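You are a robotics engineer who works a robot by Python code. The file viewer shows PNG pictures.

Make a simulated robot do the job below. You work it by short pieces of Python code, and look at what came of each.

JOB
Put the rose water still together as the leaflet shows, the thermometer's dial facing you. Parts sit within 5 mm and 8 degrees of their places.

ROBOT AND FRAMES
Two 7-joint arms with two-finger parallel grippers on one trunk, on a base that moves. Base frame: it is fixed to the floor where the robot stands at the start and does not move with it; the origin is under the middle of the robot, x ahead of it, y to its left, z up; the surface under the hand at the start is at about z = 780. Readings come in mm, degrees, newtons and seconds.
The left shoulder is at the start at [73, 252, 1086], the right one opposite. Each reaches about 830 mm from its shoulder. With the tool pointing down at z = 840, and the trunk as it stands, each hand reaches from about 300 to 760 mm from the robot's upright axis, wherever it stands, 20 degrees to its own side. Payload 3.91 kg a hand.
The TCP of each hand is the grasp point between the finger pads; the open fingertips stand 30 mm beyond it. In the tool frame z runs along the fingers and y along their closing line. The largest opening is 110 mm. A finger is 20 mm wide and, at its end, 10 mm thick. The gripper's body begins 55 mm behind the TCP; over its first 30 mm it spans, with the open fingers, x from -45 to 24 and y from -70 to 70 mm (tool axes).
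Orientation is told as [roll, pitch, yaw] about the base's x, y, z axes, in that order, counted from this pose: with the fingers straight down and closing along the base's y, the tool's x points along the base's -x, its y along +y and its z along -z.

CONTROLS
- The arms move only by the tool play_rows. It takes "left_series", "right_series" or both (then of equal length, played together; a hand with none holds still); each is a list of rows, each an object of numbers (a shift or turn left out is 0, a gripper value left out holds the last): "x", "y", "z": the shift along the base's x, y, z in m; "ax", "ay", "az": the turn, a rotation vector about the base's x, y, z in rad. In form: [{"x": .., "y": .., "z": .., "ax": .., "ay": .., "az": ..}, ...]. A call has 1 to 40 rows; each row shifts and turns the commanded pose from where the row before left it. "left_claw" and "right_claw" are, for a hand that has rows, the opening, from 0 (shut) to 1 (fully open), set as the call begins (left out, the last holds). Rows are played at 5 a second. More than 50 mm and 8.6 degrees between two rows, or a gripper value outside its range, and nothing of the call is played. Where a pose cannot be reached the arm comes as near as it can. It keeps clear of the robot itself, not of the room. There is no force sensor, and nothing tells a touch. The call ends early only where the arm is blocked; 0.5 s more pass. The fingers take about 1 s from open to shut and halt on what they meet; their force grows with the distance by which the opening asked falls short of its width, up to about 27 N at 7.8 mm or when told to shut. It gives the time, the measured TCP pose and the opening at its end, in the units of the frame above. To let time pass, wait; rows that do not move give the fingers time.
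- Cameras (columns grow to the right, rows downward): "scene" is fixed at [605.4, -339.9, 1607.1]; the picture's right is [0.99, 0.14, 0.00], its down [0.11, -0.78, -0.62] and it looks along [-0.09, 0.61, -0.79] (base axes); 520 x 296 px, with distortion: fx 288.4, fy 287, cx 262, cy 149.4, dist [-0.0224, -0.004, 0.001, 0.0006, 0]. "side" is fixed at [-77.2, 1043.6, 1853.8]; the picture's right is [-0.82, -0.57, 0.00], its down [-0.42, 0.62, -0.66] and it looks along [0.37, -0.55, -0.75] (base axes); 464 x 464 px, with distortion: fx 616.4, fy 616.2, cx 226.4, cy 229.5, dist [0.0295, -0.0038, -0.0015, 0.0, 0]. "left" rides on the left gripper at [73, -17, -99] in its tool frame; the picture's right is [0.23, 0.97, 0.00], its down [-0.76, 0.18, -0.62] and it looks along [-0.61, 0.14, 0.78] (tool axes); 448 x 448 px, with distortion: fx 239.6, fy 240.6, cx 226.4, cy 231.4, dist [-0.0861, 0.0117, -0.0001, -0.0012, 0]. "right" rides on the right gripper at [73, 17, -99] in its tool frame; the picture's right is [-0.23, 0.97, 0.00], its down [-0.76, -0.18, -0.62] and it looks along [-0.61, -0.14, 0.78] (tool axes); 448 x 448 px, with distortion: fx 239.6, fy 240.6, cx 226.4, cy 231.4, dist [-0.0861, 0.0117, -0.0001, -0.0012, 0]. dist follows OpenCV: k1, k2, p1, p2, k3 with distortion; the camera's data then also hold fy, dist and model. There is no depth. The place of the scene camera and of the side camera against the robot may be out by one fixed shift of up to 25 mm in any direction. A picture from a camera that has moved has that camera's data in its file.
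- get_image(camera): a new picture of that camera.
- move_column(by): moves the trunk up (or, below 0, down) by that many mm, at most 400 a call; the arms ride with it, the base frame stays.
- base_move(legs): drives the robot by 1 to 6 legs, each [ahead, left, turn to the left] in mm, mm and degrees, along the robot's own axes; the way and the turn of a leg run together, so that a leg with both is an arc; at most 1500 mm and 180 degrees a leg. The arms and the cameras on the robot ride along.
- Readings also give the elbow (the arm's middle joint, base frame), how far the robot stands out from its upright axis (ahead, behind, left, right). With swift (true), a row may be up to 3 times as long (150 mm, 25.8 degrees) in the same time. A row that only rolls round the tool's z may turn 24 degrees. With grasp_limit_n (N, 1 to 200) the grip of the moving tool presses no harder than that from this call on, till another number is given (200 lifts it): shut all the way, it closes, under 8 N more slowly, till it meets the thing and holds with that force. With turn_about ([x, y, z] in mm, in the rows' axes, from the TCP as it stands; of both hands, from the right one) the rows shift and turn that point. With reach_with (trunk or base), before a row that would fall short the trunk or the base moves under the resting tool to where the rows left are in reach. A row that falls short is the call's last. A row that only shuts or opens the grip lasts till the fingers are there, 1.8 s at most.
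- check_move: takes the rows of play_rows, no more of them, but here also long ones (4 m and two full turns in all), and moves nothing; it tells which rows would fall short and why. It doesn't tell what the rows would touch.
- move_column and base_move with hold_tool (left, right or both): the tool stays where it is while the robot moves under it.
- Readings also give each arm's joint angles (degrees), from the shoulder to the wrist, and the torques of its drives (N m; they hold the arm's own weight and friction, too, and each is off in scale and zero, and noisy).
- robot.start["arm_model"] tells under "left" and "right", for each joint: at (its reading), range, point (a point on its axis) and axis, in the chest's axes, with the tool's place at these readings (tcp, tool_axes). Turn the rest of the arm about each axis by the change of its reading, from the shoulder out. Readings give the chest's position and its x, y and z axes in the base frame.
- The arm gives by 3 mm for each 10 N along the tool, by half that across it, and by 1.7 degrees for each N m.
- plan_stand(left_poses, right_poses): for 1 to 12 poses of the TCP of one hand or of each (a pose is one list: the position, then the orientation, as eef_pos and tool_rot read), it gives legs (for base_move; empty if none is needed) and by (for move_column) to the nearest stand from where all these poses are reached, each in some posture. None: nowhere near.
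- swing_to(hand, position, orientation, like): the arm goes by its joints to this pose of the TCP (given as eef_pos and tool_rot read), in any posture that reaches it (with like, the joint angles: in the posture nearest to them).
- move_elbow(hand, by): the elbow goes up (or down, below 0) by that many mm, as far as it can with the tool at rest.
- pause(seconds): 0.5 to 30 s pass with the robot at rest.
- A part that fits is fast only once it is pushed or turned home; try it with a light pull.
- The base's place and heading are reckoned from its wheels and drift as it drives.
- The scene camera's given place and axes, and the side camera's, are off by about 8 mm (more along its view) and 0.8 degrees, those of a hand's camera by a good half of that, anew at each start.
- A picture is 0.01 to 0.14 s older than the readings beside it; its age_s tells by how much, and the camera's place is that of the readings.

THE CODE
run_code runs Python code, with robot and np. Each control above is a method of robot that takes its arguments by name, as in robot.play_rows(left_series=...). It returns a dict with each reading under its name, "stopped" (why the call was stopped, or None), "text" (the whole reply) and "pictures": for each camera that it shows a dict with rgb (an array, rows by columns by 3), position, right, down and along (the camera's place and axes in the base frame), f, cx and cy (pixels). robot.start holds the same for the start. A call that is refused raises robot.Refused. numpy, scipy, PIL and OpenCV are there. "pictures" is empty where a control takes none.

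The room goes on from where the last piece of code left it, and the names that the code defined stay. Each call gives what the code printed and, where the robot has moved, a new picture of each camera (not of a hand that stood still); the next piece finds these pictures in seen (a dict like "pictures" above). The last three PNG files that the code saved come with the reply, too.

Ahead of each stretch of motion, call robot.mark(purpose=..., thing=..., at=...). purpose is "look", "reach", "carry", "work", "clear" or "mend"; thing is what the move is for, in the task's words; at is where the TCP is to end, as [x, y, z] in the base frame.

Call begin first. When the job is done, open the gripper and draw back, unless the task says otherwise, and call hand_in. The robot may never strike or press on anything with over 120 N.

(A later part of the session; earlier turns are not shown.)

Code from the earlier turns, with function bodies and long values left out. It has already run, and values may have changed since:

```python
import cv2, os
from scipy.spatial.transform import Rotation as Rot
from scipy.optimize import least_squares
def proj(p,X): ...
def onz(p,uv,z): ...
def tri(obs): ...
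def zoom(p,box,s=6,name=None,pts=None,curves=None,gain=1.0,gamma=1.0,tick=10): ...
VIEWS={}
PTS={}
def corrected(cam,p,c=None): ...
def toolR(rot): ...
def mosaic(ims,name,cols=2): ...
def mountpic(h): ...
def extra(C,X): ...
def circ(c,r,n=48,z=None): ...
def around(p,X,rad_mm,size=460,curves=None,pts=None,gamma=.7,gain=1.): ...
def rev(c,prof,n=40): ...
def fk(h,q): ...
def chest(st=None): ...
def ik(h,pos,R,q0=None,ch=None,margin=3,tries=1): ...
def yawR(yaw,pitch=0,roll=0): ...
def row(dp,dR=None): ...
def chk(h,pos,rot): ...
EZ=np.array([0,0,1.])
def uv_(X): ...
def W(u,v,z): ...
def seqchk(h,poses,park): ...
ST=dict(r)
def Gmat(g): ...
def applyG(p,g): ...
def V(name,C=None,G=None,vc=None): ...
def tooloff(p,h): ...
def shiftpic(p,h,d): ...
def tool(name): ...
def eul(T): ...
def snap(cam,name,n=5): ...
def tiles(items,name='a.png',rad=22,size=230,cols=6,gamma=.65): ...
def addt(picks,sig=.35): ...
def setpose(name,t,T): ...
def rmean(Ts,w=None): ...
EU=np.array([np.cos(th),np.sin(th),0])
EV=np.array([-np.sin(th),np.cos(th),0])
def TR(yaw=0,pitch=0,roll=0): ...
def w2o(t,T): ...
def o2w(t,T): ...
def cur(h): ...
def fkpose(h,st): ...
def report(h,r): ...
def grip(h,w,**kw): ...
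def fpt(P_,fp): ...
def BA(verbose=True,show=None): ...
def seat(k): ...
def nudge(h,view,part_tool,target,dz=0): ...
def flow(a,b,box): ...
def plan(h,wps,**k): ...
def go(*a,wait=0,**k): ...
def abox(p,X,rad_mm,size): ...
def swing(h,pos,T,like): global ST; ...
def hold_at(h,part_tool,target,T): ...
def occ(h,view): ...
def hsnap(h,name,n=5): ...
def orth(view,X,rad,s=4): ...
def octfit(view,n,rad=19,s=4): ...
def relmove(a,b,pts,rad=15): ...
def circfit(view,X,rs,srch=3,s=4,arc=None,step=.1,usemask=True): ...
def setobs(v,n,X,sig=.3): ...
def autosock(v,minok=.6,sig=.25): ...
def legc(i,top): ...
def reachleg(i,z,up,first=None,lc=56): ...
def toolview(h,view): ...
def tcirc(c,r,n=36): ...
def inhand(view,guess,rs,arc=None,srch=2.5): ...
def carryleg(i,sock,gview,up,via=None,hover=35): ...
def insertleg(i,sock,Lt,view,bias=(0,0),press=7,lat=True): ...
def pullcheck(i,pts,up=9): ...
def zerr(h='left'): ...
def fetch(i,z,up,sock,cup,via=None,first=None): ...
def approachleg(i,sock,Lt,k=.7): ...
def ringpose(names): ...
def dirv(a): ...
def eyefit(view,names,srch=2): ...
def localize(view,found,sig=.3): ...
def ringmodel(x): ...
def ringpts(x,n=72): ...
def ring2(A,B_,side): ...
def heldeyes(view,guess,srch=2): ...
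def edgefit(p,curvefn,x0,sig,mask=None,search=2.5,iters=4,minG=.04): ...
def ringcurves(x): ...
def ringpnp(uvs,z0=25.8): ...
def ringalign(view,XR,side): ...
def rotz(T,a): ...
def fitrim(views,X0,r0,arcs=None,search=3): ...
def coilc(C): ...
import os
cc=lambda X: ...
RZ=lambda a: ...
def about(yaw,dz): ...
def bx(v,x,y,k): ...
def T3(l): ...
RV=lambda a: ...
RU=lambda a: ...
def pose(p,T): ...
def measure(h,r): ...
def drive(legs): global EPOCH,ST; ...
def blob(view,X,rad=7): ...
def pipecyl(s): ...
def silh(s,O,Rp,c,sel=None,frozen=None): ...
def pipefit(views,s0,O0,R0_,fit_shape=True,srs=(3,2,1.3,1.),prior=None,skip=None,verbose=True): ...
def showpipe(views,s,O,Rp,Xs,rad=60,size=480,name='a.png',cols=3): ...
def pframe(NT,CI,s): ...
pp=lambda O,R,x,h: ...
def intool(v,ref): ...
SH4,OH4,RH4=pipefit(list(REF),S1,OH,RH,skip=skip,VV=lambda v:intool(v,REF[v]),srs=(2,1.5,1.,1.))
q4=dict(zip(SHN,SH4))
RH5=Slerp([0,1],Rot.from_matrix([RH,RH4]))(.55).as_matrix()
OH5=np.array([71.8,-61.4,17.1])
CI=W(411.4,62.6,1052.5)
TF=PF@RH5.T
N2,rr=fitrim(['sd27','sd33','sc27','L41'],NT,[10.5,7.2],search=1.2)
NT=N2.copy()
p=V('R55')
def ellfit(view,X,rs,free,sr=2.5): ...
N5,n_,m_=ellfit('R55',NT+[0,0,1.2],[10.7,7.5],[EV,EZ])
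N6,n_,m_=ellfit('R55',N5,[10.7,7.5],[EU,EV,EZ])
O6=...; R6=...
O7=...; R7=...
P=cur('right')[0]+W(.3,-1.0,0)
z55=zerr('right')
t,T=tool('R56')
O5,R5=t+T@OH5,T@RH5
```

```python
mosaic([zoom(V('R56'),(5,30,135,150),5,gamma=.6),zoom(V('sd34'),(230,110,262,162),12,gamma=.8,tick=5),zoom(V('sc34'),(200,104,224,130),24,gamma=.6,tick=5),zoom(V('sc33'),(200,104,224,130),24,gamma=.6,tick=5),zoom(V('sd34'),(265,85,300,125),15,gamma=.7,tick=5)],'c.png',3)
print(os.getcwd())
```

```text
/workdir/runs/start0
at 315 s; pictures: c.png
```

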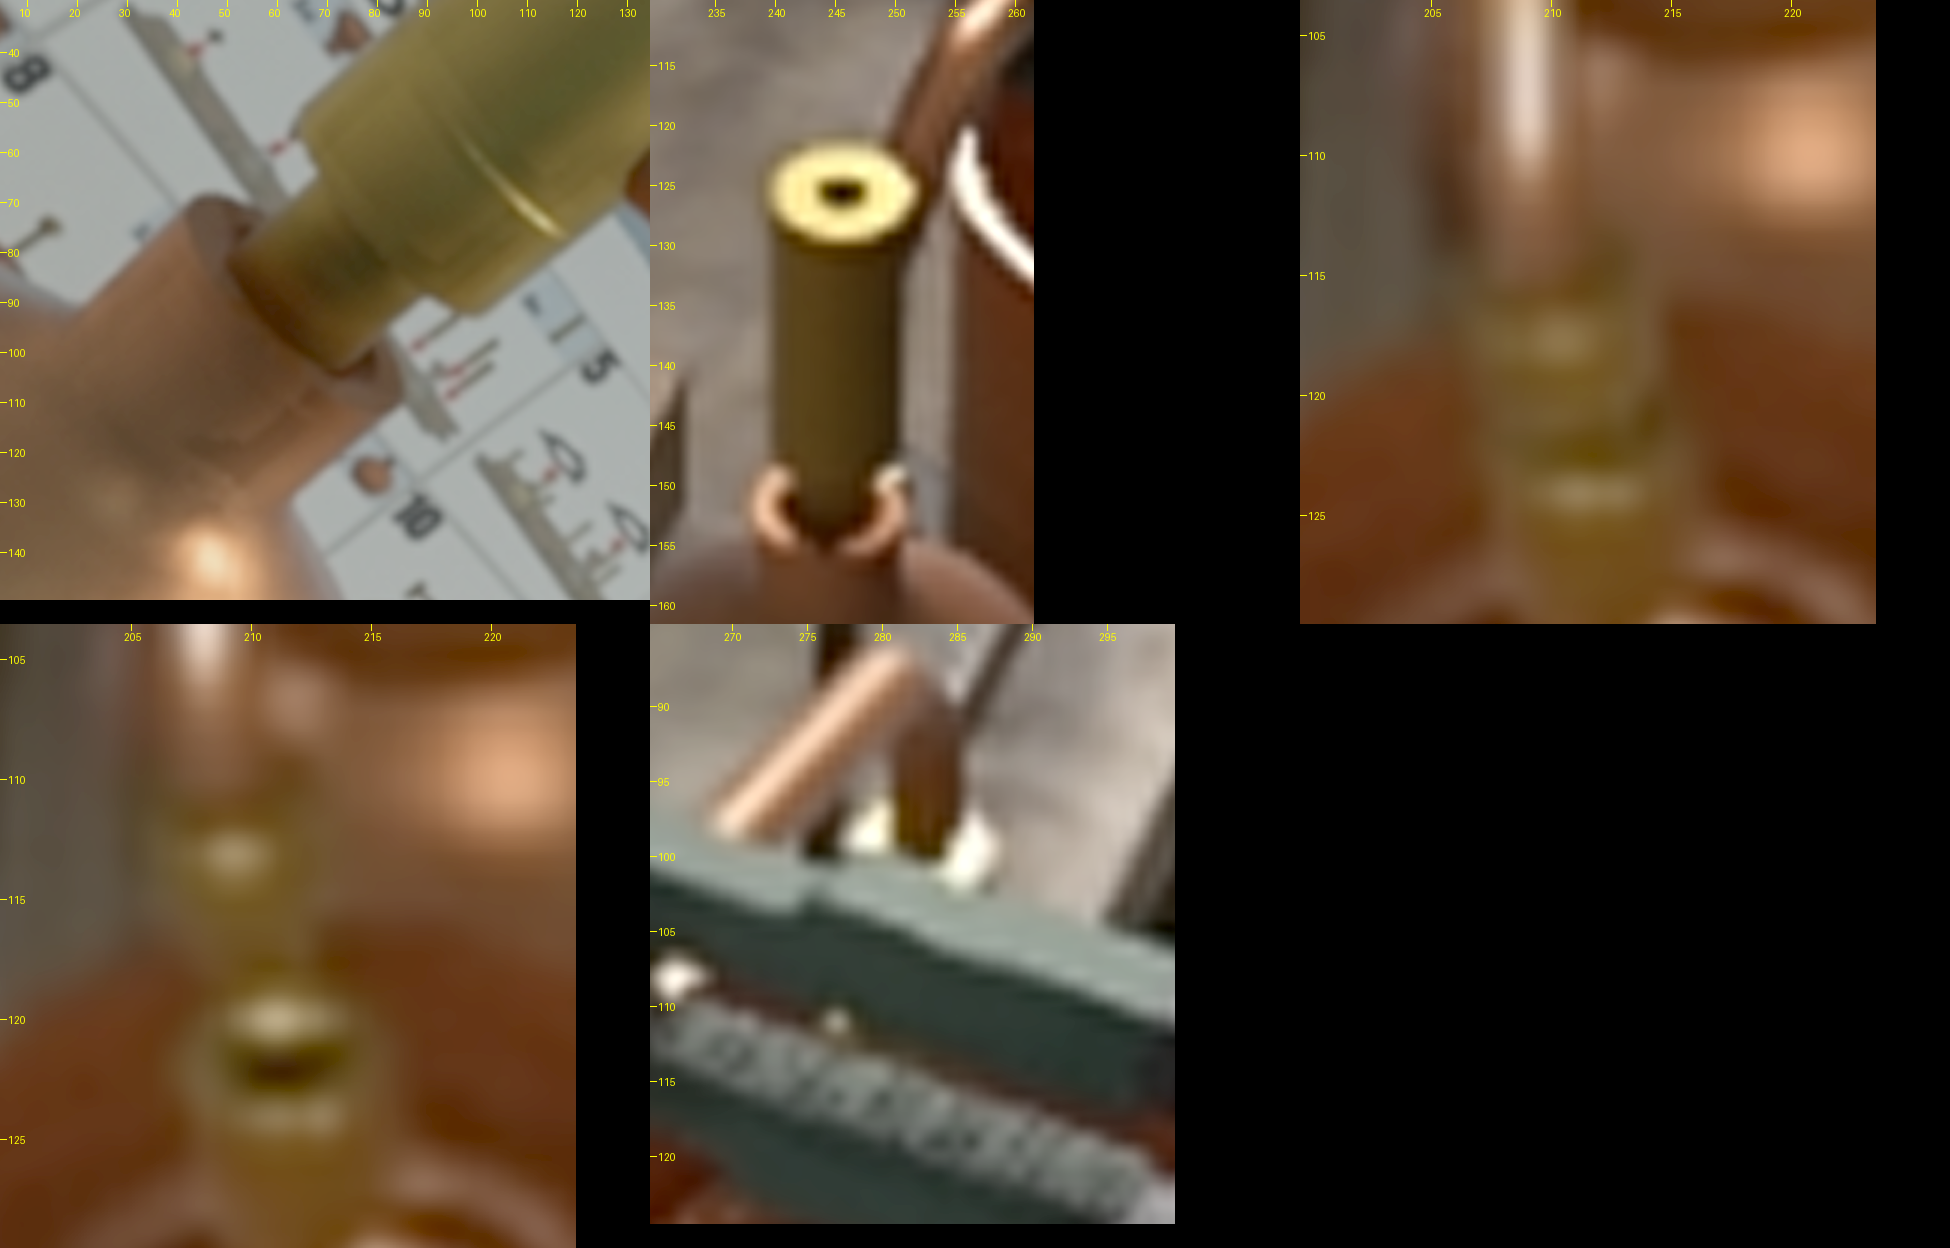

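```python
P=cur('right')[0]
r=go(right=[(P+[0,0,-6],TF,2.5)])
def pstat(n,prev):
    hsnap('right','R%d'%n);snap('side','sd%d'%(n-22));snap('scene','sc%d'%(n-22))
    v='R%d'%n;t,T=tool(v);O,R_=t+T@OH5,T@RH5
    print('zerr',round(zerr('right'),1),uv_(O),uv_(pp(O,R_,q4['D'],q4['ht'])),flow(prev,v,(90,10,190,70)),flow(prev,v,(150,70,235,170)))
    mosaic([zoom(V(v),(5,10,135,130),5,gamma=.6),zoom(V('sd%d'%(n-22)),(230,110,262,162),11.5,gamma=.8,tick=5),zoom(V('sc%d'%(n-22)),(200,104,224,134),20,gamma=.6,tick=5)],'p%d.png'%n,3)
pstat(57,'R56')
```

```text
right cmd [ 388.7  183.3 1134.4] | eef [1.9, 1.2, 3.1] [0.36, 0.07, 0.26] cam [2.6, 0.9, 3.9] [0.17, -0.06, 0.15] fk [2.8, 0.7, 1.6] [0.19, 0.02, 0.21] | grip 10.1 q [152.0, -1.0, -113.0, 104.0, -155.0, 95.0, 45.0] tq [17.91, 4.02, 6.39, -4.33, -1.14, 0.71, -0.08] chest [-150.7, 99.9, 1096.9]
rows 3 t 315.8
zerr 3.5 [ 414.2  270.4 1102.1] [ 412.6   60.1 1042.9] [-0.6, 0.42, 0.99] [0.18, 0.74, 0.97]
at 316 s; pictures: scene, right, side, p57.png
```

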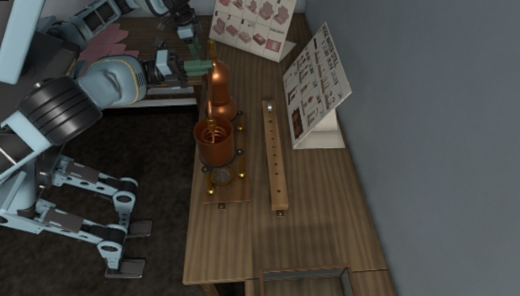

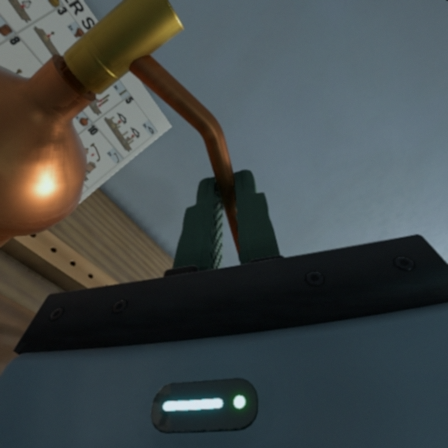

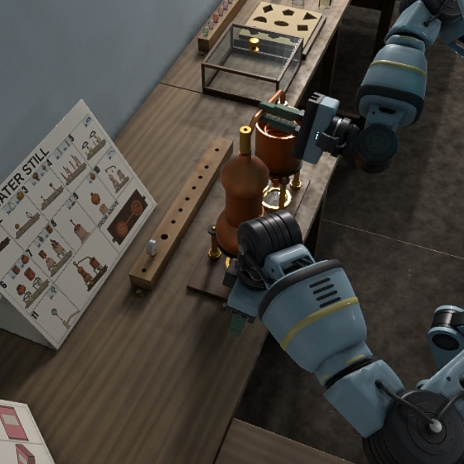

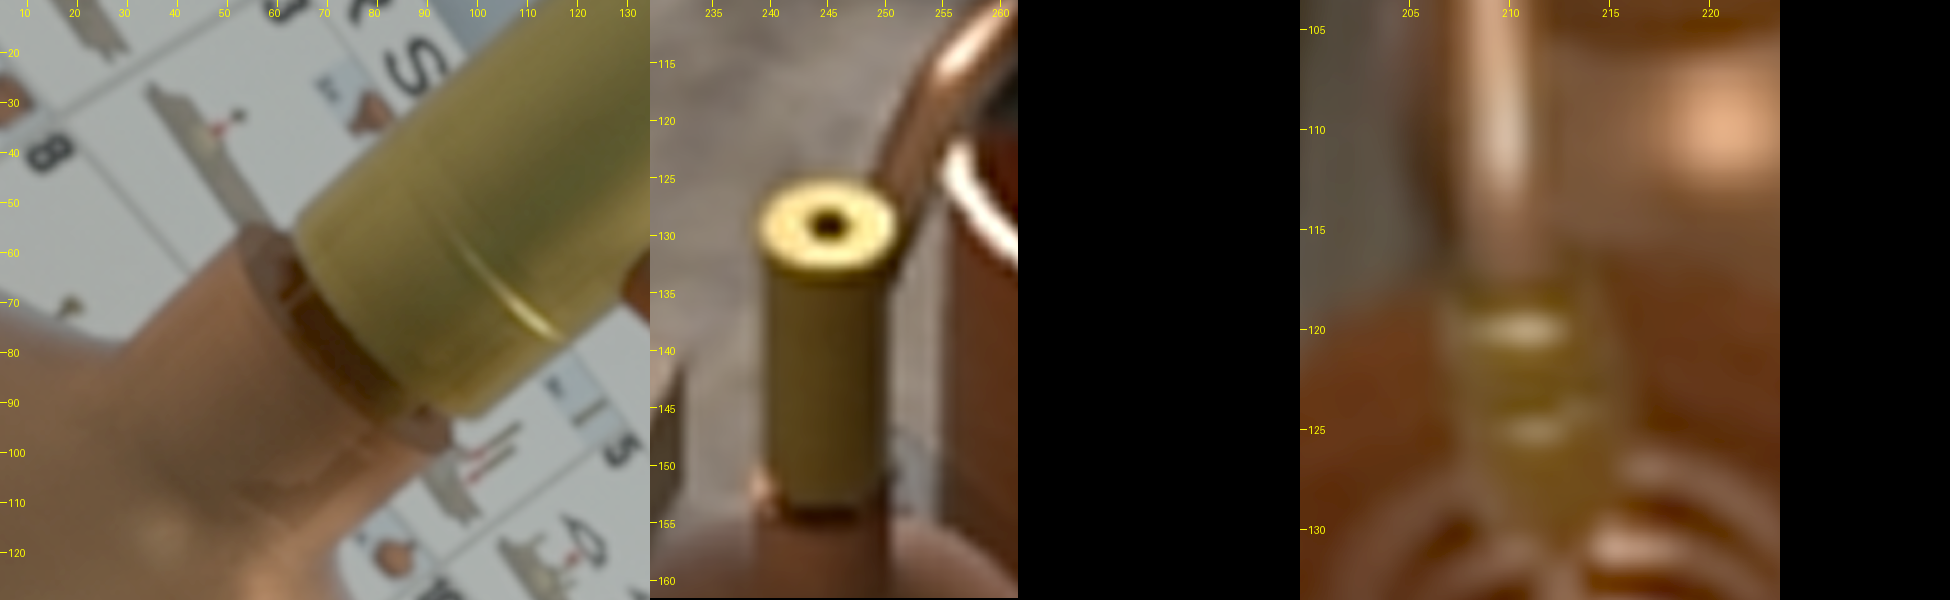

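```python
P=cur('right')[0]
robot.mark(purpose='work',thing='swan-neck pipe',at=w2o(P+[0,0,-7],TF)[0].tolist())
r=go(right=[(P+W(-.2,.5,-7),TF,2.5)])
pstat(58,'R57')
```

```text
right cmd [ 388.5  183.8 1127.4] | eef [3.4, -0.3, 4.9] [0.36, -0.6, 0.16] cam [4.2, -0.0, 6.2] [0.34, -0.55, 0.11] fk [3.0, 0.1, 4.6] [0.29, -0.62, 0.14] | grip 10.1 q [152.0, -2.0, -114.0, 104.0, -156.0, 96.0, 45.0] tq [14.26, 3.11, 4.62, -2.97, -0.06, 0.14, 0.04] chest [-151.0, 99.9, 1097.0]
rows 3 t 316.5
zerr 5.5 [ 416.   269.7 1097.5] [ 414.7   59.5 1038. ] [0.39, -0.24, 1.0] [0.13, -0.36, 1.0]
at 317 s; pictures: scene, right, side, p58.png
```

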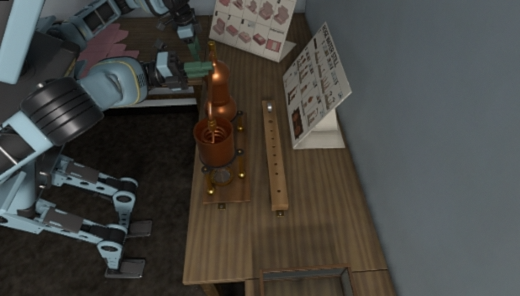

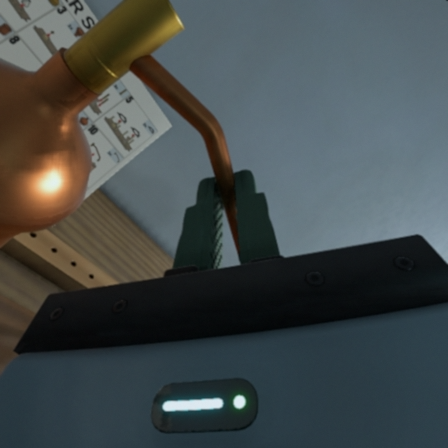

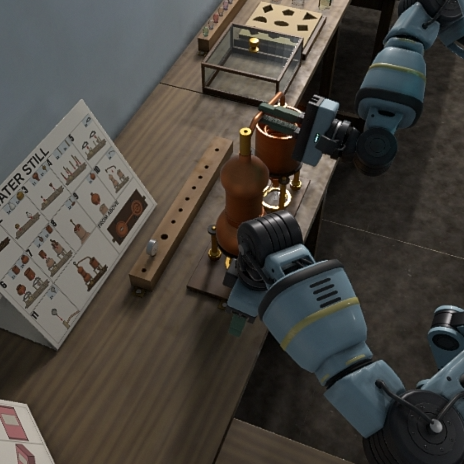

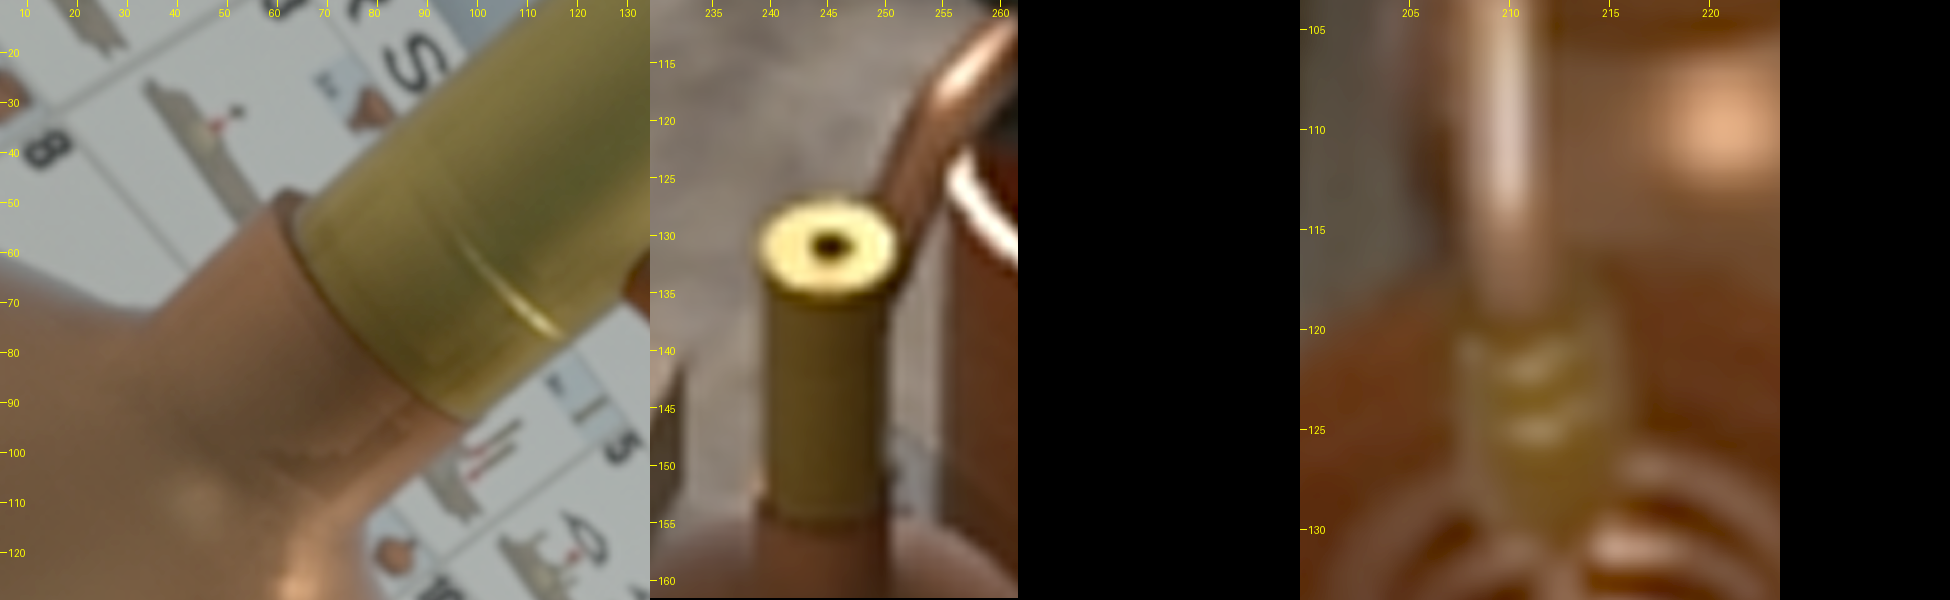

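```python
P=cur('right')[0]
robot.mark(purpose='clear',thing='swan-neck pipe',at=w2o(P-TF[:,2]*45,TF)[0].tolist())
r=go(right=[(P+[0,0,2],TF,3)])
r=go(right=[(P+[0,0,2]-TF[:,2]*45,TF,16)],rc=36,wait=3)
hsnap('right','R59');snap('side','sd37');snap('scene','sc37')
mosaic([around(V('R59'),NT+[0,0,20],70,560,gamma=.6),around(V('sd37'),NT+[0,0,20],70,560),around(V('sc37'),CI+[0,0,10],70,560,gamma=.6)],'q1.png',3)
def dial(c,yaw,r_,th):
    f=RZ(yaw)@(-EU);s_=np.cross(EZ,f);a=np.linspace(0,2*np.pi,60,endpoint=False);ring=np.cos(a)[:,None]*s_+np.sin(a)[:,None]*EZ
    return c+f*th/2+r_*ring,c-f*th/2+r_*ring,ring,f
TH=W(593,331.5,838)
vs=['L36','L26','L42','L43','L44','sd27']
mosaic([around(V(v),TH,32,450,curves=list(dial(TH,0,16,12)[:2])+[circ(np.r_[TH[:2],816.3],6)]) for v in vs],'q2.png',3)
```

```text
right cmd [ 388.5  183.8 1129.4] | eef [3.5, 0.1, 3.0] [0.26, -0.41, 0.12] cam [3.0, 0.4, 2.9] [0.31, -0.3, 0.09] fk [3.0, 0.6, 3.0] [0.39, -0.36, 0.21] | grip 10.1 q [152.0, -2.0, -114.0, 104.0, -155.0, 95.0, 46.0] tq [16.8, 3.87, 6.24, -3.49, -0.71, 0.12, -0.06] chest [-150.9, 99.6, 1097.3]
rows 1 t 317.0
right cmd [ 343.8  185.4 1125.3] | eef [2.8, 1.4, 2.0] [0.26, -0.41, 0.22] cam [2.0, 1.1, 3.6] [0.27, -0.29, 0.09] fk [2.5, 1.5, 2.5] [0.34, -0.28, 0.22] | grip 36.0 q [153.0, -3.0, -112.0, 111.0, -153.0, 103.0, 47.0] tq [15.68, 3.84, 6.15, -3.47, -0.83, 0.53, -0.02] chest [-150.7, 99.9, 1097.3]
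rows 7 t 319.1
at 319 s; pictures: scene, right, side, q1.png, q2.png
```

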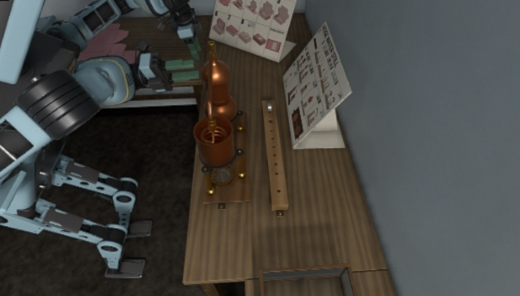

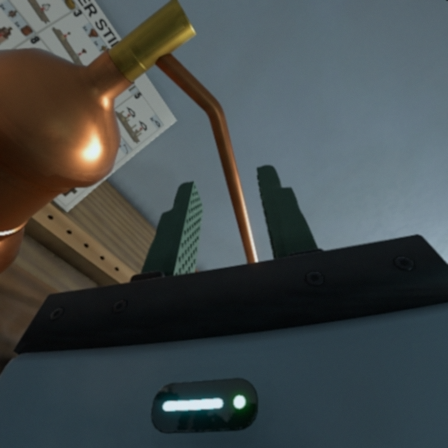

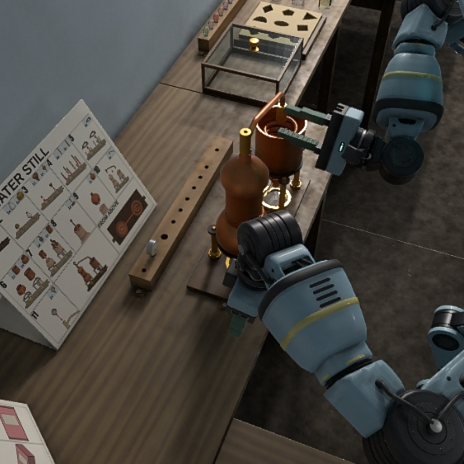

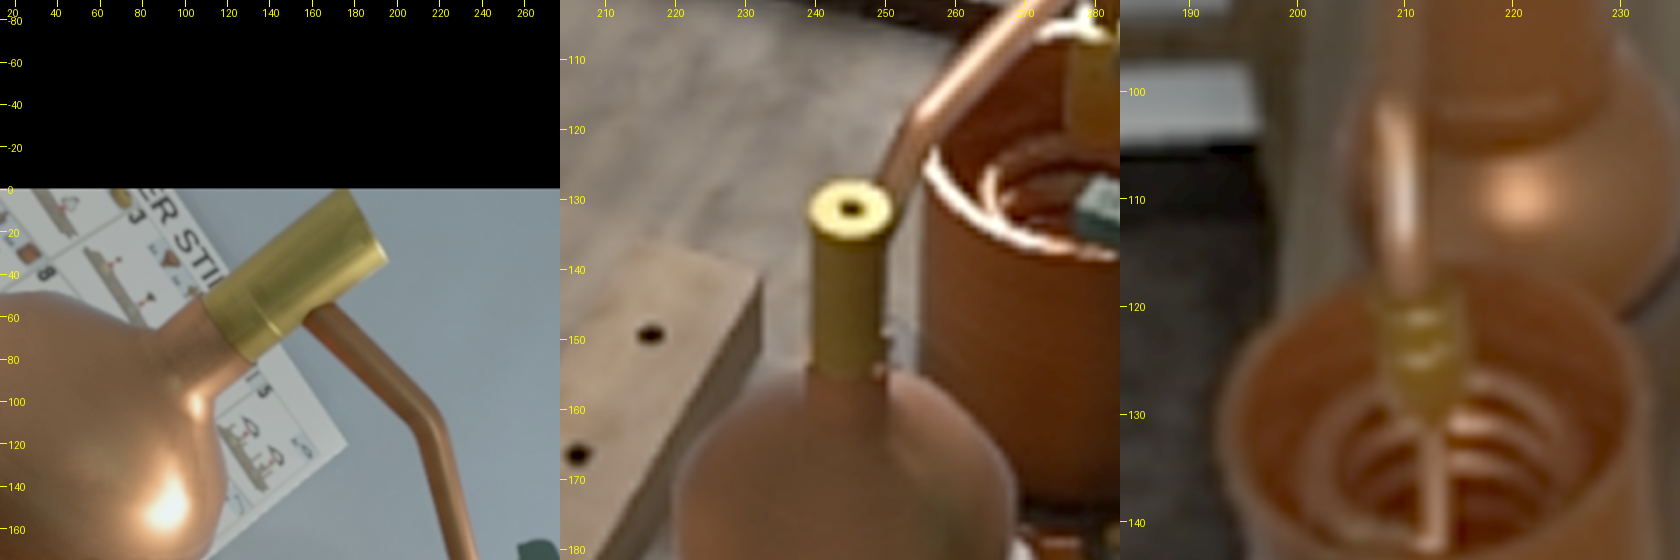

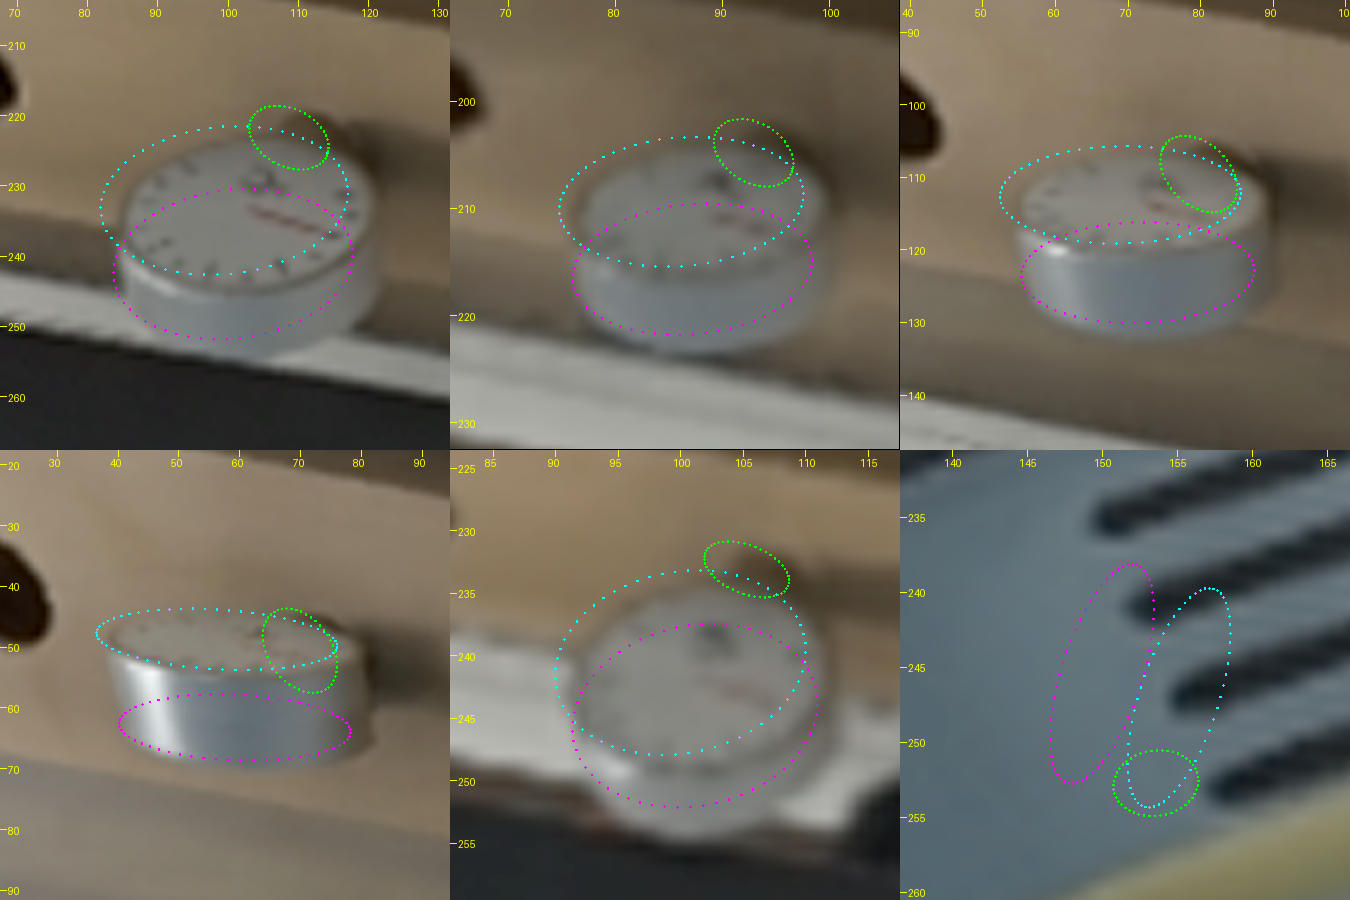

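```python
def dialfit(views,x0,VV=None,srs=(2,1.5,1,1),free=6,verbose=True):
    x=np.array(x0,float)
    for sr in srs:
        D=[]
        for v in views:
            p=(VV or V)(v);h=VIEWS[v][0];mask=occ(h,v) if h in('left','right') else None
            I=cv2.GaussianBlur(np.log(p['rgb'].astype(np.float32)+10),(0,0),.6);F,Bk,ring,f=dial(x[:3],*x[3:])
            for k,c in enumerate((F,Bk)):
                use=np.ones(60,bool) if k==0 else (ring*(p['position']-c)).sum(1)>0
                uv=proj(p,c);tg=np.roll(uv,-1,0)-np.roll(uv,1,0);n=np.c_[tg[:,1],-tg[:,0]];n/=np.linalg.norm(n,axis=1,keepdims=True)
                off=np.arange(-sr,sr+.01,.1);g=lambda o:cv2.remap(I,*[(uv[:,j,None]+n[:,j,None]*o[None]).astype(np.float32) for j in(0,1)],cv2.INTER_CUBIC)
                dI=g(off+.5)-g(off-.5);ch=dI-dI.mean(2,keepdims=True);G=np.sqrt(dI.mean(2)**2+8*(ch**2).sum(2));j=G.argmax(1);ok=use&(G.max(1)>.04)&(j>0)&(j<len(off)-1)
                if mask is not None: ii=np.clip(uv.round().astype(int),0,447);ok&=mask[ii[:,1],ii[:,0]]==0
                D.append((p,k,ok,uv+n*off[j][:,None],n))
        full=lambda y:np.r_[y,x[free:]]
        o=least_squares(lambda y:np.concatenate([((proj(p,dial(y[:3],*full(y)[3:])[k])-T_)*n).sum(1)[ok]/.4 for p,k,ok,T_,n in D]),x[:free],loss='cauchy');x=full(o.x)
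    if verbose: print(uv_(x[:3]),x[3:].round(1),len(o.fun),np.median(np.abs(o.fun)*.4).round(2))
    return x
vs=['L36','L26','L42','L43','L44','sd37','R36','R38','sc37']
DX=dialfit(vs,np.r_[W(594.5,334,839),0,16,12]);TH=DX[:3]
mosaic([around(V(v),TH,32,400,curves=list(dial(TH,*DX[3:])[:2])+[circ(np.r_[TH[:2],816.3],5)]) for v in vs[:8]],'q3.png',4)
uv=blob('sd37',NT+[0,0,45],6);print(uv)
for z in (1154,1156,1158): print(uv_(onz(V('sd37'),uv[None],z).reshape(-1)))
TT,n_,m_=ellfit('sd37',onz(V('sd37'),uv[None],1156).reshape(-1),[9.8,3],[EU,EV],sr=1);print(uv_(TT))
mosaic([around(V(v),TT-[0,0,10],35,560,curves=[circ(TT,9.3),circ(TT,3),circ(NT,10.7),circ(NT,9.3)]) for v in ['R59','sd37','sc37']],'q4.png',3)
```

```text
[592.2 336.6 841.7] [ 0.9 16.2 12.5] 706 0.29
[245.2 131.4]
[ 413.9  268.8 1154. ]
[ 413.1  271.1 1156. ]
[ 412.3  273.3 1158. ]
[ 413.1  271.2 1156. ]
at 319 s; pictures: q3.png, q4.png
```

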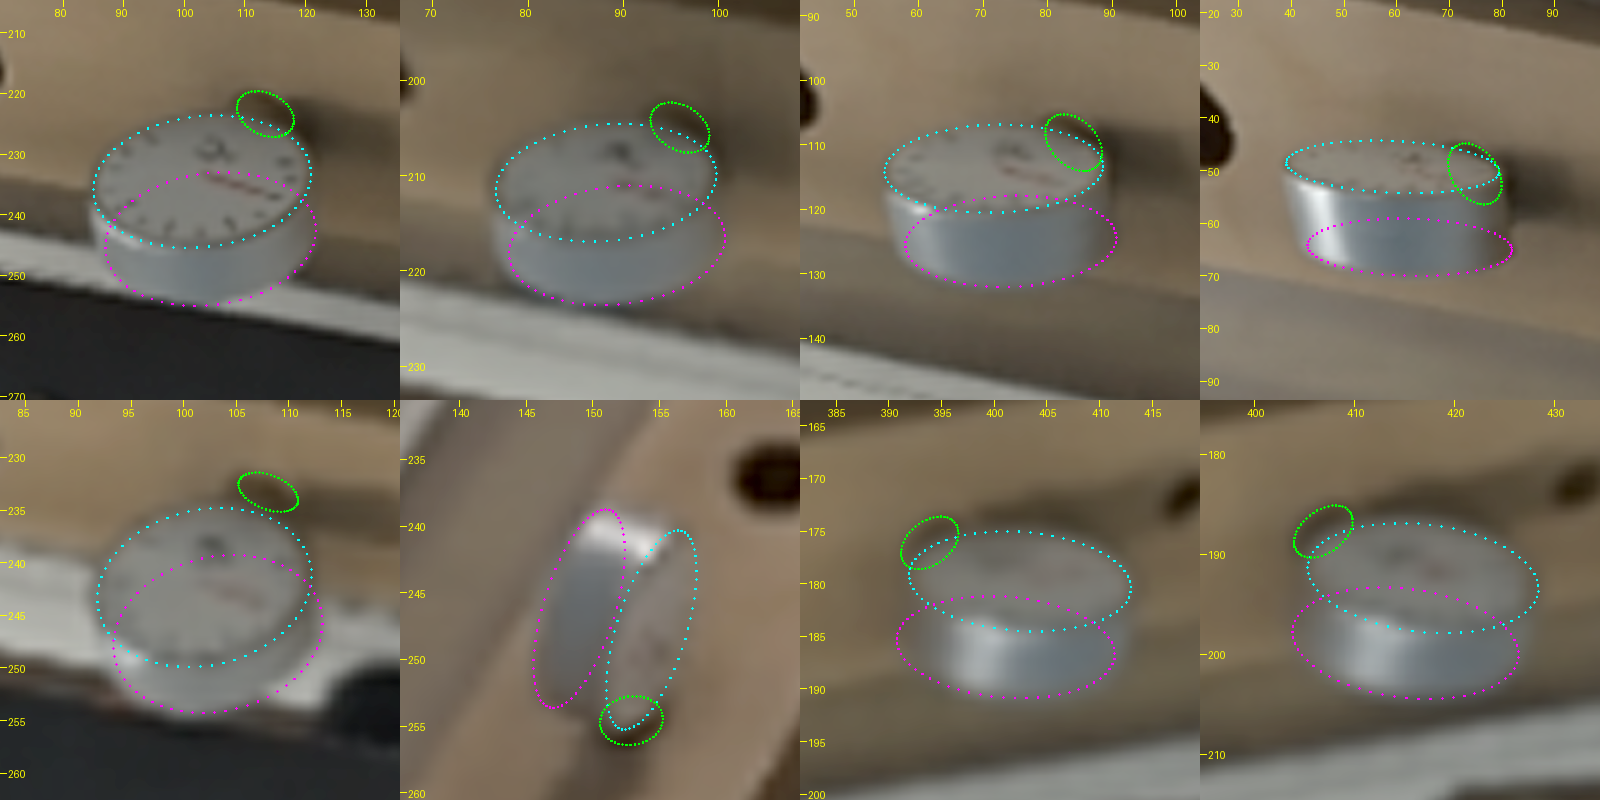

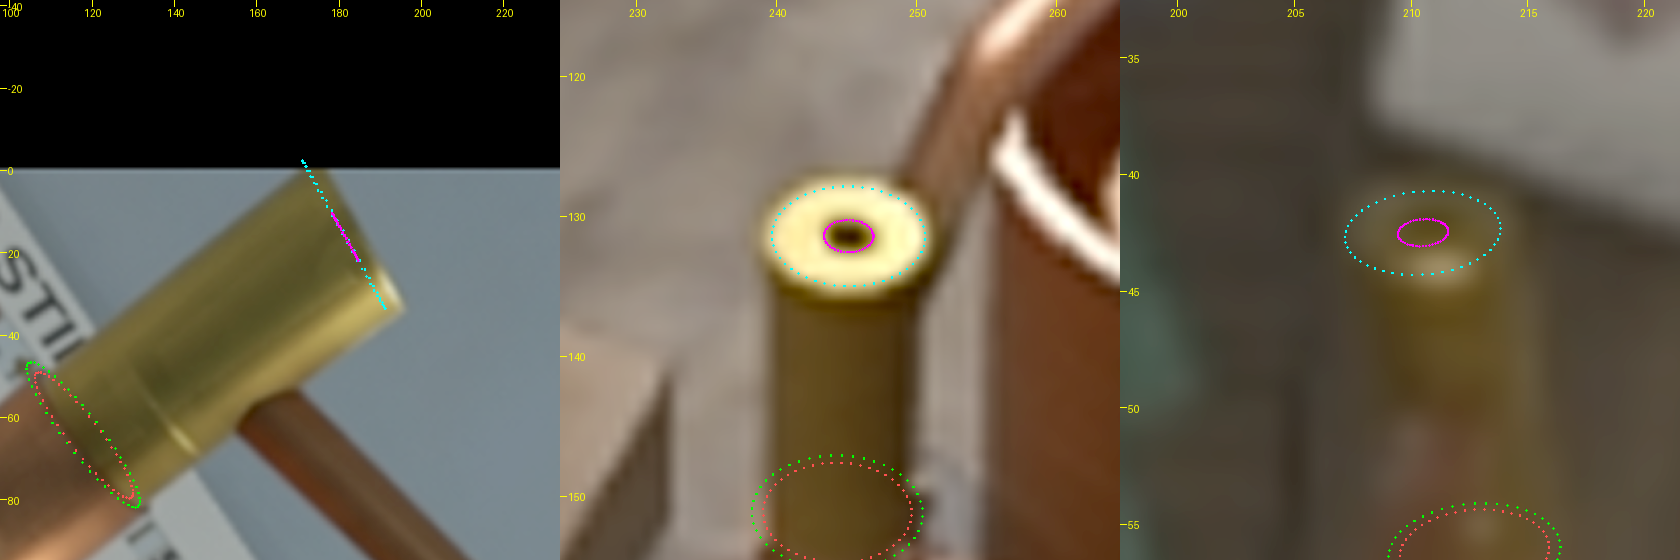

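```python
PTS['tee']=TT=W(413.3,271.4,1156.6)
TG=RZ(DX[3])@RU(-23)@TR(0,-20)
DC=np.array([0,0,21.5])
GT=TH-TG@DC-W(-.5,0,0)
print(uv_(GT),uv_(TG[:,2]*100),'cam',uv_(GT+TG@np.array([73,-17,-99])),uv_(GT+TG@np.array([92,-21,-124])),'finger corner',uv_(GT+TG@np.array([10,30.5,30])))
HV=GT-TG[:,2]*38
LW=[(W(470,470,985),RU(-15)@TR(0,-17),45,60),(HV-TG[:,2]*25+W(0,15,0),TG,40,20),(HV,TG,18)]
TRest=RV(-55)@TR(-85)
RW=[(W(322,120,1128),None,35,40),(W(305,-50,1105),TRest,45)]
go(left=LW+[(GT,TG,15),(GT+[0,0,50],TG,25),(W(560,400,1080),TG,48),(W(480,345,1262),TG,48),(TT+[0,0,75]-TG@DC,TG,40),(TT+[0,0,18]-TG@DC,TG,40)],dry=True)
go(left=LW,right=RW,dry=True)
def armpts(h,q,r=None):
    m=robot.start['arm_model'][h];r=r or ST;C0=np.array(r['chest position']);A=np.array(r['chest axes']).T
    Rr=np.eye(3);tt=np.zeros(3);out=[]
    for a0,qi,pt,ax in zip(m['at'],q,m['point'],m['axis']):
        pt=np.array(pt);out.append(Rr@pt+tt);Rj=Rot.from_rotvec(np.array(ax)*np.radians(qi-a0)).as_matrix();tt=Rr@(pt-Rj@pt)+tt;Rr=Rr@Rj
    return [o2w(C0+A@o,np.eye(3))[0] for o in out]
print([uv_(o) for o in armpts('left',ST['left_joint angles'])],uv_(np.array(ST['left_elbow'])))
for P_ in (HV,GT):
    e,q_=ik('left',*w2o(P_,TG),q0=ST['left_joint angles']);print(e.round(2),q_.round(),[uv_(o) for o in armpts('left',q_)[3:]])
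```

```text
[585.2 344.3 860.3] [ 34.8 -36.2 -86.5] cam [482.6 353.7 929.6] [456.1 356.2 946.8] finger corner [585.8 360.1 819.3]
CHECK 28 every row is in reach
CHECK 12 every row is in reach
[array([-104.4,  310.8, 1087.1]), array([-104.1,  380.8, 1087.1]), array([ -67.2,  473.4, 1093.2]), array([  45.7,  678.2, 1114.9]), array([ 136.9,  638.4, 1140.4]), array([ 291. ,  504.9, 1186.1]), array([ 300.4,  504.7, 1131.9])] [  42.4  680.7 1113.7]
0.0 [110.  25. -68.  46.  86. -69.  21.] [array([ 205.7,  496.6, 1039.3]), array([ 308.4,  492.4, 1038.5]), array([ 505.8,  426.8, 1057.4]), array([ 525. ,  406.9, 1009.9])]
0.0 [111.  20. -77.  36.  94. -63.  16.] [array([ 215.5,  466.7, 1040.6]), array([ 317.8,  468.7, 1031. ]), array([ 519. ,  413.1, 1024.6]), array([538.2, 393.2, 977. ])]
at 319 s; pictures: scene, side
```

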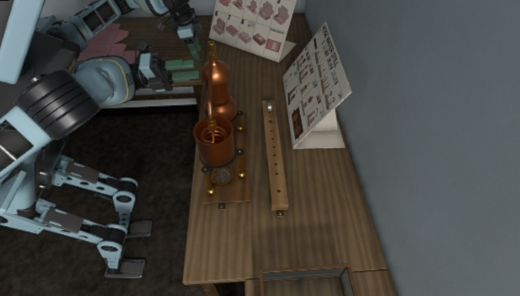

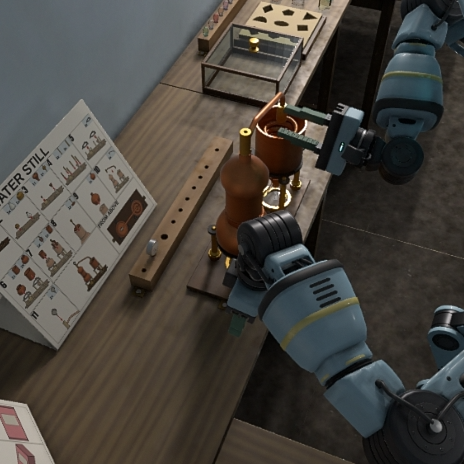

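```python
robot.mark(purpose='reach',thing='thermometer',at=w2o(GT,TG)[0].tolist())
r=go(left=LW,right=RW,lc=42)
hsnap('left','L45');hsnap('right','R60');snap('side','sd38');snap('scene','sc38')
D2=dialfit(['L45'],DX,free=3,srs=(5,3,2,1));t,T=tool('L45');print(T.T@(D2[:3]-t),T.T@(TH-t))
for n in ['h4','h5']: print(n,blob('L45',PTS[n],9 if n=='h4' else 12),proj(V('L45'),PTS[n]))
mosaic([around(V('L45'),TH,50,800,curves=list(dial(D2[:3],*D2[3:])[:2])+[circ(np.r_[D2[:2],816.3],5)])],'q5.png',1)
```

```text
left cmd [572.  358.1 893.2] | eef [-0.9, -0.1, -2.6] [0.02, -0.05, -0.27] cam [-2.3, -0.3, -2.8] [-0.01, -0.06, -0.3] fk [-2.0, -0.1, -2.4] [0.02, 0.05, -0.36] | grip 42.4 q [113.0, 26.0, -79.0, 46.0, 95.0, -64.0, 21.0] tq [17.46, 1.77, 6.17, 0.71, 0.23, 0.57, -0.03] chest [-152.0, 99.6, 1099.0]
right cmd [ 305.  -50. 1105.] | eef [0.9, 0.4, 3.3] [0.12, -0.4, 0.08] cam [2.2, 1.4, 4.0] [0.04, -0.33, 0.14] fk [0.8, 1.4, 3.8] [0.1, -0.34, 0.24] | grip 36.0 q [152.0, 49.0, -95.0, 136.0, -118.0, 85.0, -6.0] tq [13.29, -2.73, 6.38, -3.31, -0.89, -0.02, 0.0] chest [-152.0, 99.6, 1099.0]
rows 12 t 322.6
[591.8 335.3 841.3] [ 0.9 16.2 12.5] 75 0.25
[-1.3 -1.8 58.1] [-2.  -0.8 57.5]
h4 [292.7 185.6] [[294.3 187.9]]
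h5 [184.3 126.5] [[185.1 127.5]]
at 323 s; pictures: scene, right, left, side, q5.png
```

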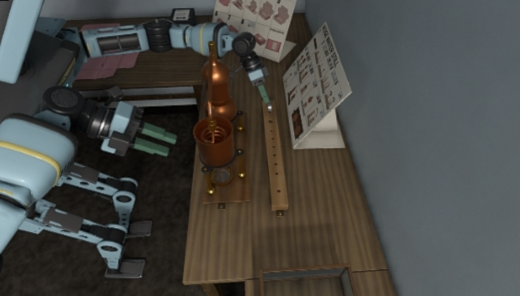

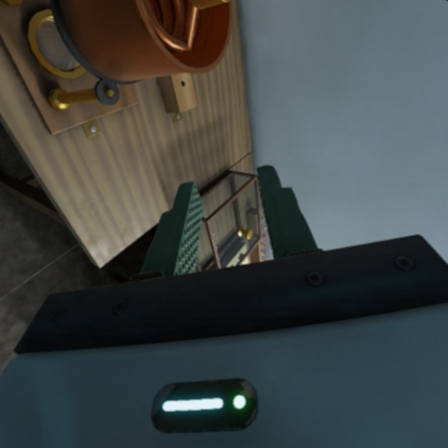

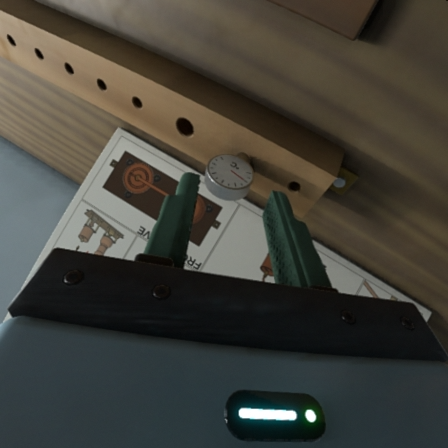

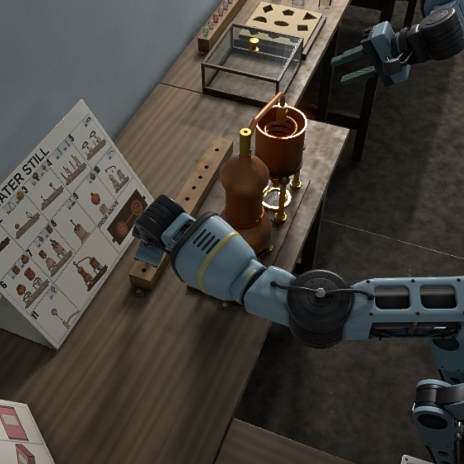

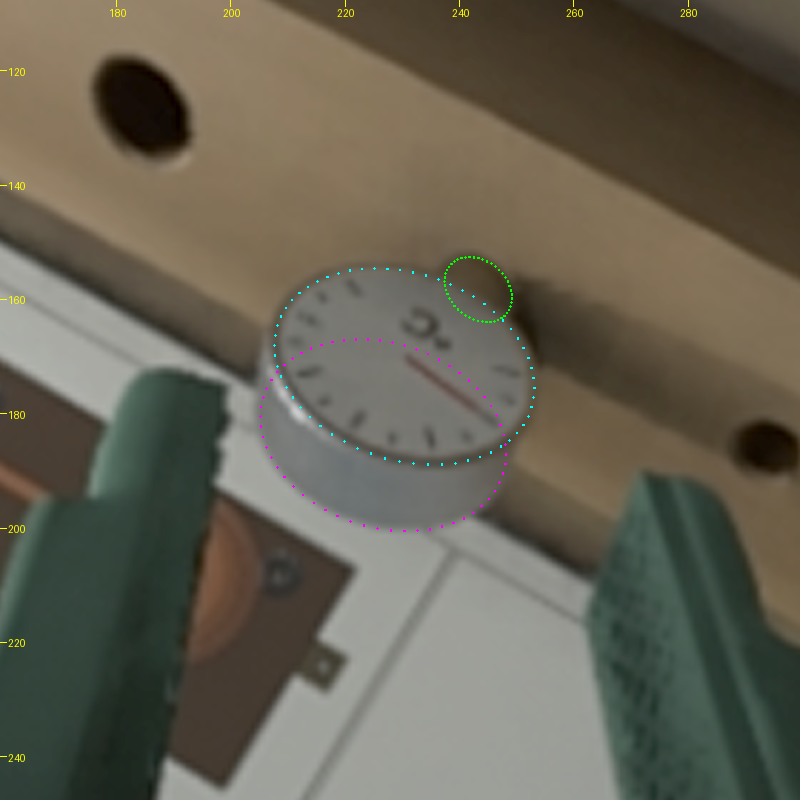

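```python
P=cur('left')[0]+T@np.array([-1.3,-1.6,36.4])
r=go(left=[(P,TG,13)])
hsnap('left','L46')
D3=dialfit(['L46'],D2,free=3,srs=(5,3,2,1));t,T=tool('L46');print(T.T@(D3[:3]-t))
mosaic([around(V('L46'),TH,45,800,curves=list(dial(D3[:3],*D3[3:])[:2])+[circ(np.r_[D3[:2],816.3],5)])],'q6.png',1)
```

```text
left cmd [585.8 343.6 862.7] | eef [-0.6, 1.3, -2.6] [-0.08, -0.06, -0.3] cam [-1.2, -0.1, -3.6] [0.04, -0.11, -0.28] fk [-0.6, 1.0, -2.5] [-0.0, -0.03, -0.32] | grip 42.4 q [111.0, 20.0, -78.0, 34.0, 95.0, -63.0, 15.0] tq [18.25, 1.04, 4.99, 1.02, 0.35, 0.49, -0.03] chest [-152.1, 99.7, 1099.0]
rows 4 t 323.9
[591.  334.8 842.3] [ 0.9 16.2 12.5] 72 0.3
[ 1.1 -1.9 20.5]
at 324 s; pictures: scene, left, side, q6.png
```

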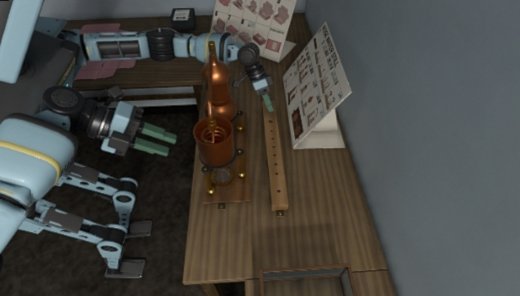

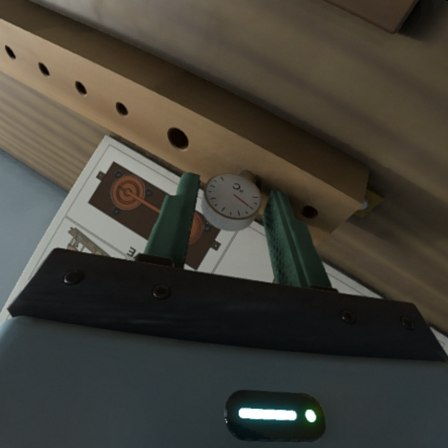

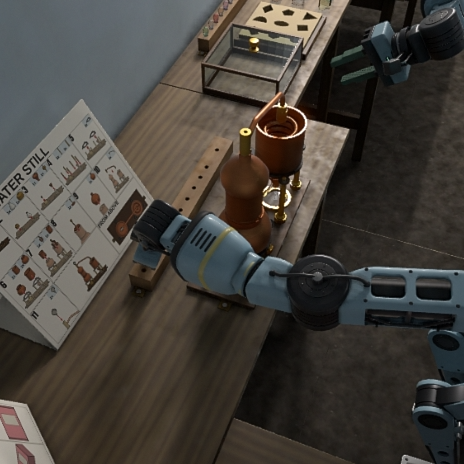

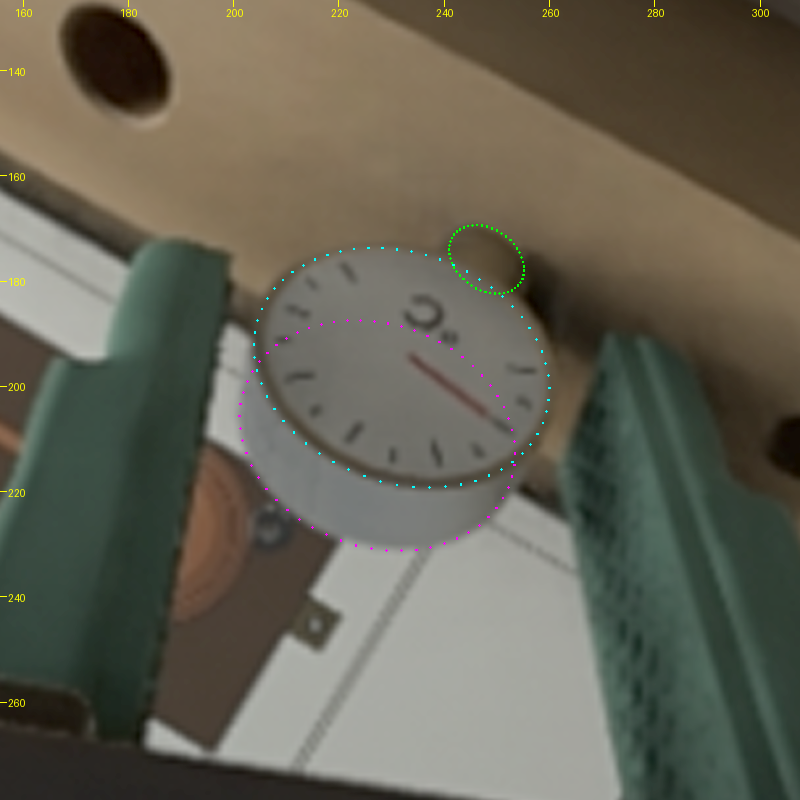

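```python
P=cur('left')[0]+T@np.array([.3,-1.6,0])
r=go(left=[(P,TG,3)])
grip('left',0)
hsnap('left','L47')
robot.mark(purpose='carry',thing='thermometer',at=w2o(TT+[0,0,25.4]-TG@DC,TG)[0].tolist())
r=go(left=[(P+[0,0,40],TG,13,5),(P+W(-3,8,75),TG,25)])
hsnap('left','L48');snap('side','sd39');snap('scene','sc39')
print(flow('L46','L47',(208,178,256,228)),flow('L47','L48',(208,178,256,228)))
t,T=tool('L48');c=t+T@np.array([.8,0,20.5])
mosaic([around(V('L47'),D3[:3],45,600),around(V('L48'),c-[0,0,20],45,600,gamma=.6),around(V('sc39'),c-[0,0,20],55,600),around(V('sd39'),c-[0,0,20],55,600)],'q7.png',2)
```

```text
left cmd [585.6 342.1 863.3] | eef [0.7, 0.4, -1.7] [-0.08, -0.06, -0.3] cam [0.0, 1.0, -4.4] [0.03, -0.08, -0.3] fk [-0.3, 0.7, -1.5] [-0.03, -0.1, -0.36] | grip 42.4 q [111.0, 20.0, -78.0, 35.0, 95.0, -63.0, 15.0] tq [18.32, 1.18, 4.68, 1.44, 0.17, 0.58, 0.05] chest [-152.1, 99.6, 1099.0]
rows 1 t 324.2
left cmd [585.6 342.1 863.3] | eef [0.7, 0.4, -1.7] [-0.08, -0.06, -0.3] cam [-0.0, 0.9, -4.4] [0.05, -0.08, -0.3] fk [-0.2, 0.8, -1.5] [-0.07, -0.07, -0.27] | grip 32.5 q [111.0, 20.0, -78.0, 35.0, 95.0, -63.0, 15.0] tq [18.33, 1.2, 5.17, 1.22, 0.25, 0.61, 0.01] chest [-152.0, 99.6, 1099.0]
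rows 1 t 325.2
left cmd [582.6 350.1 938.3] | eef [0.3, 1.1, -1.4] [0.0, 0.05, -0.37] cam [-0.5, 2.1, -1.5] [-0.01, -0.11, -0.34] fk [-0.2, 0.7, -0.9] [-0.01, -0.02, -0.35] | grip 32.5 q [119.0, 23.0, -80.0, 40.0, 97.0, -69.0, 19.0] tq [18.27, 1.23, 5.31, 0.61, 0.16, 0.7, 0.06] chest [-150.9, 99.3, 1096.7]
rows 7 t 327.1
[2.5, -0.02, 0.82] [0.01, 0.01, 0.76]
at 327 s; pictures: scene, left, side, q7.png
```

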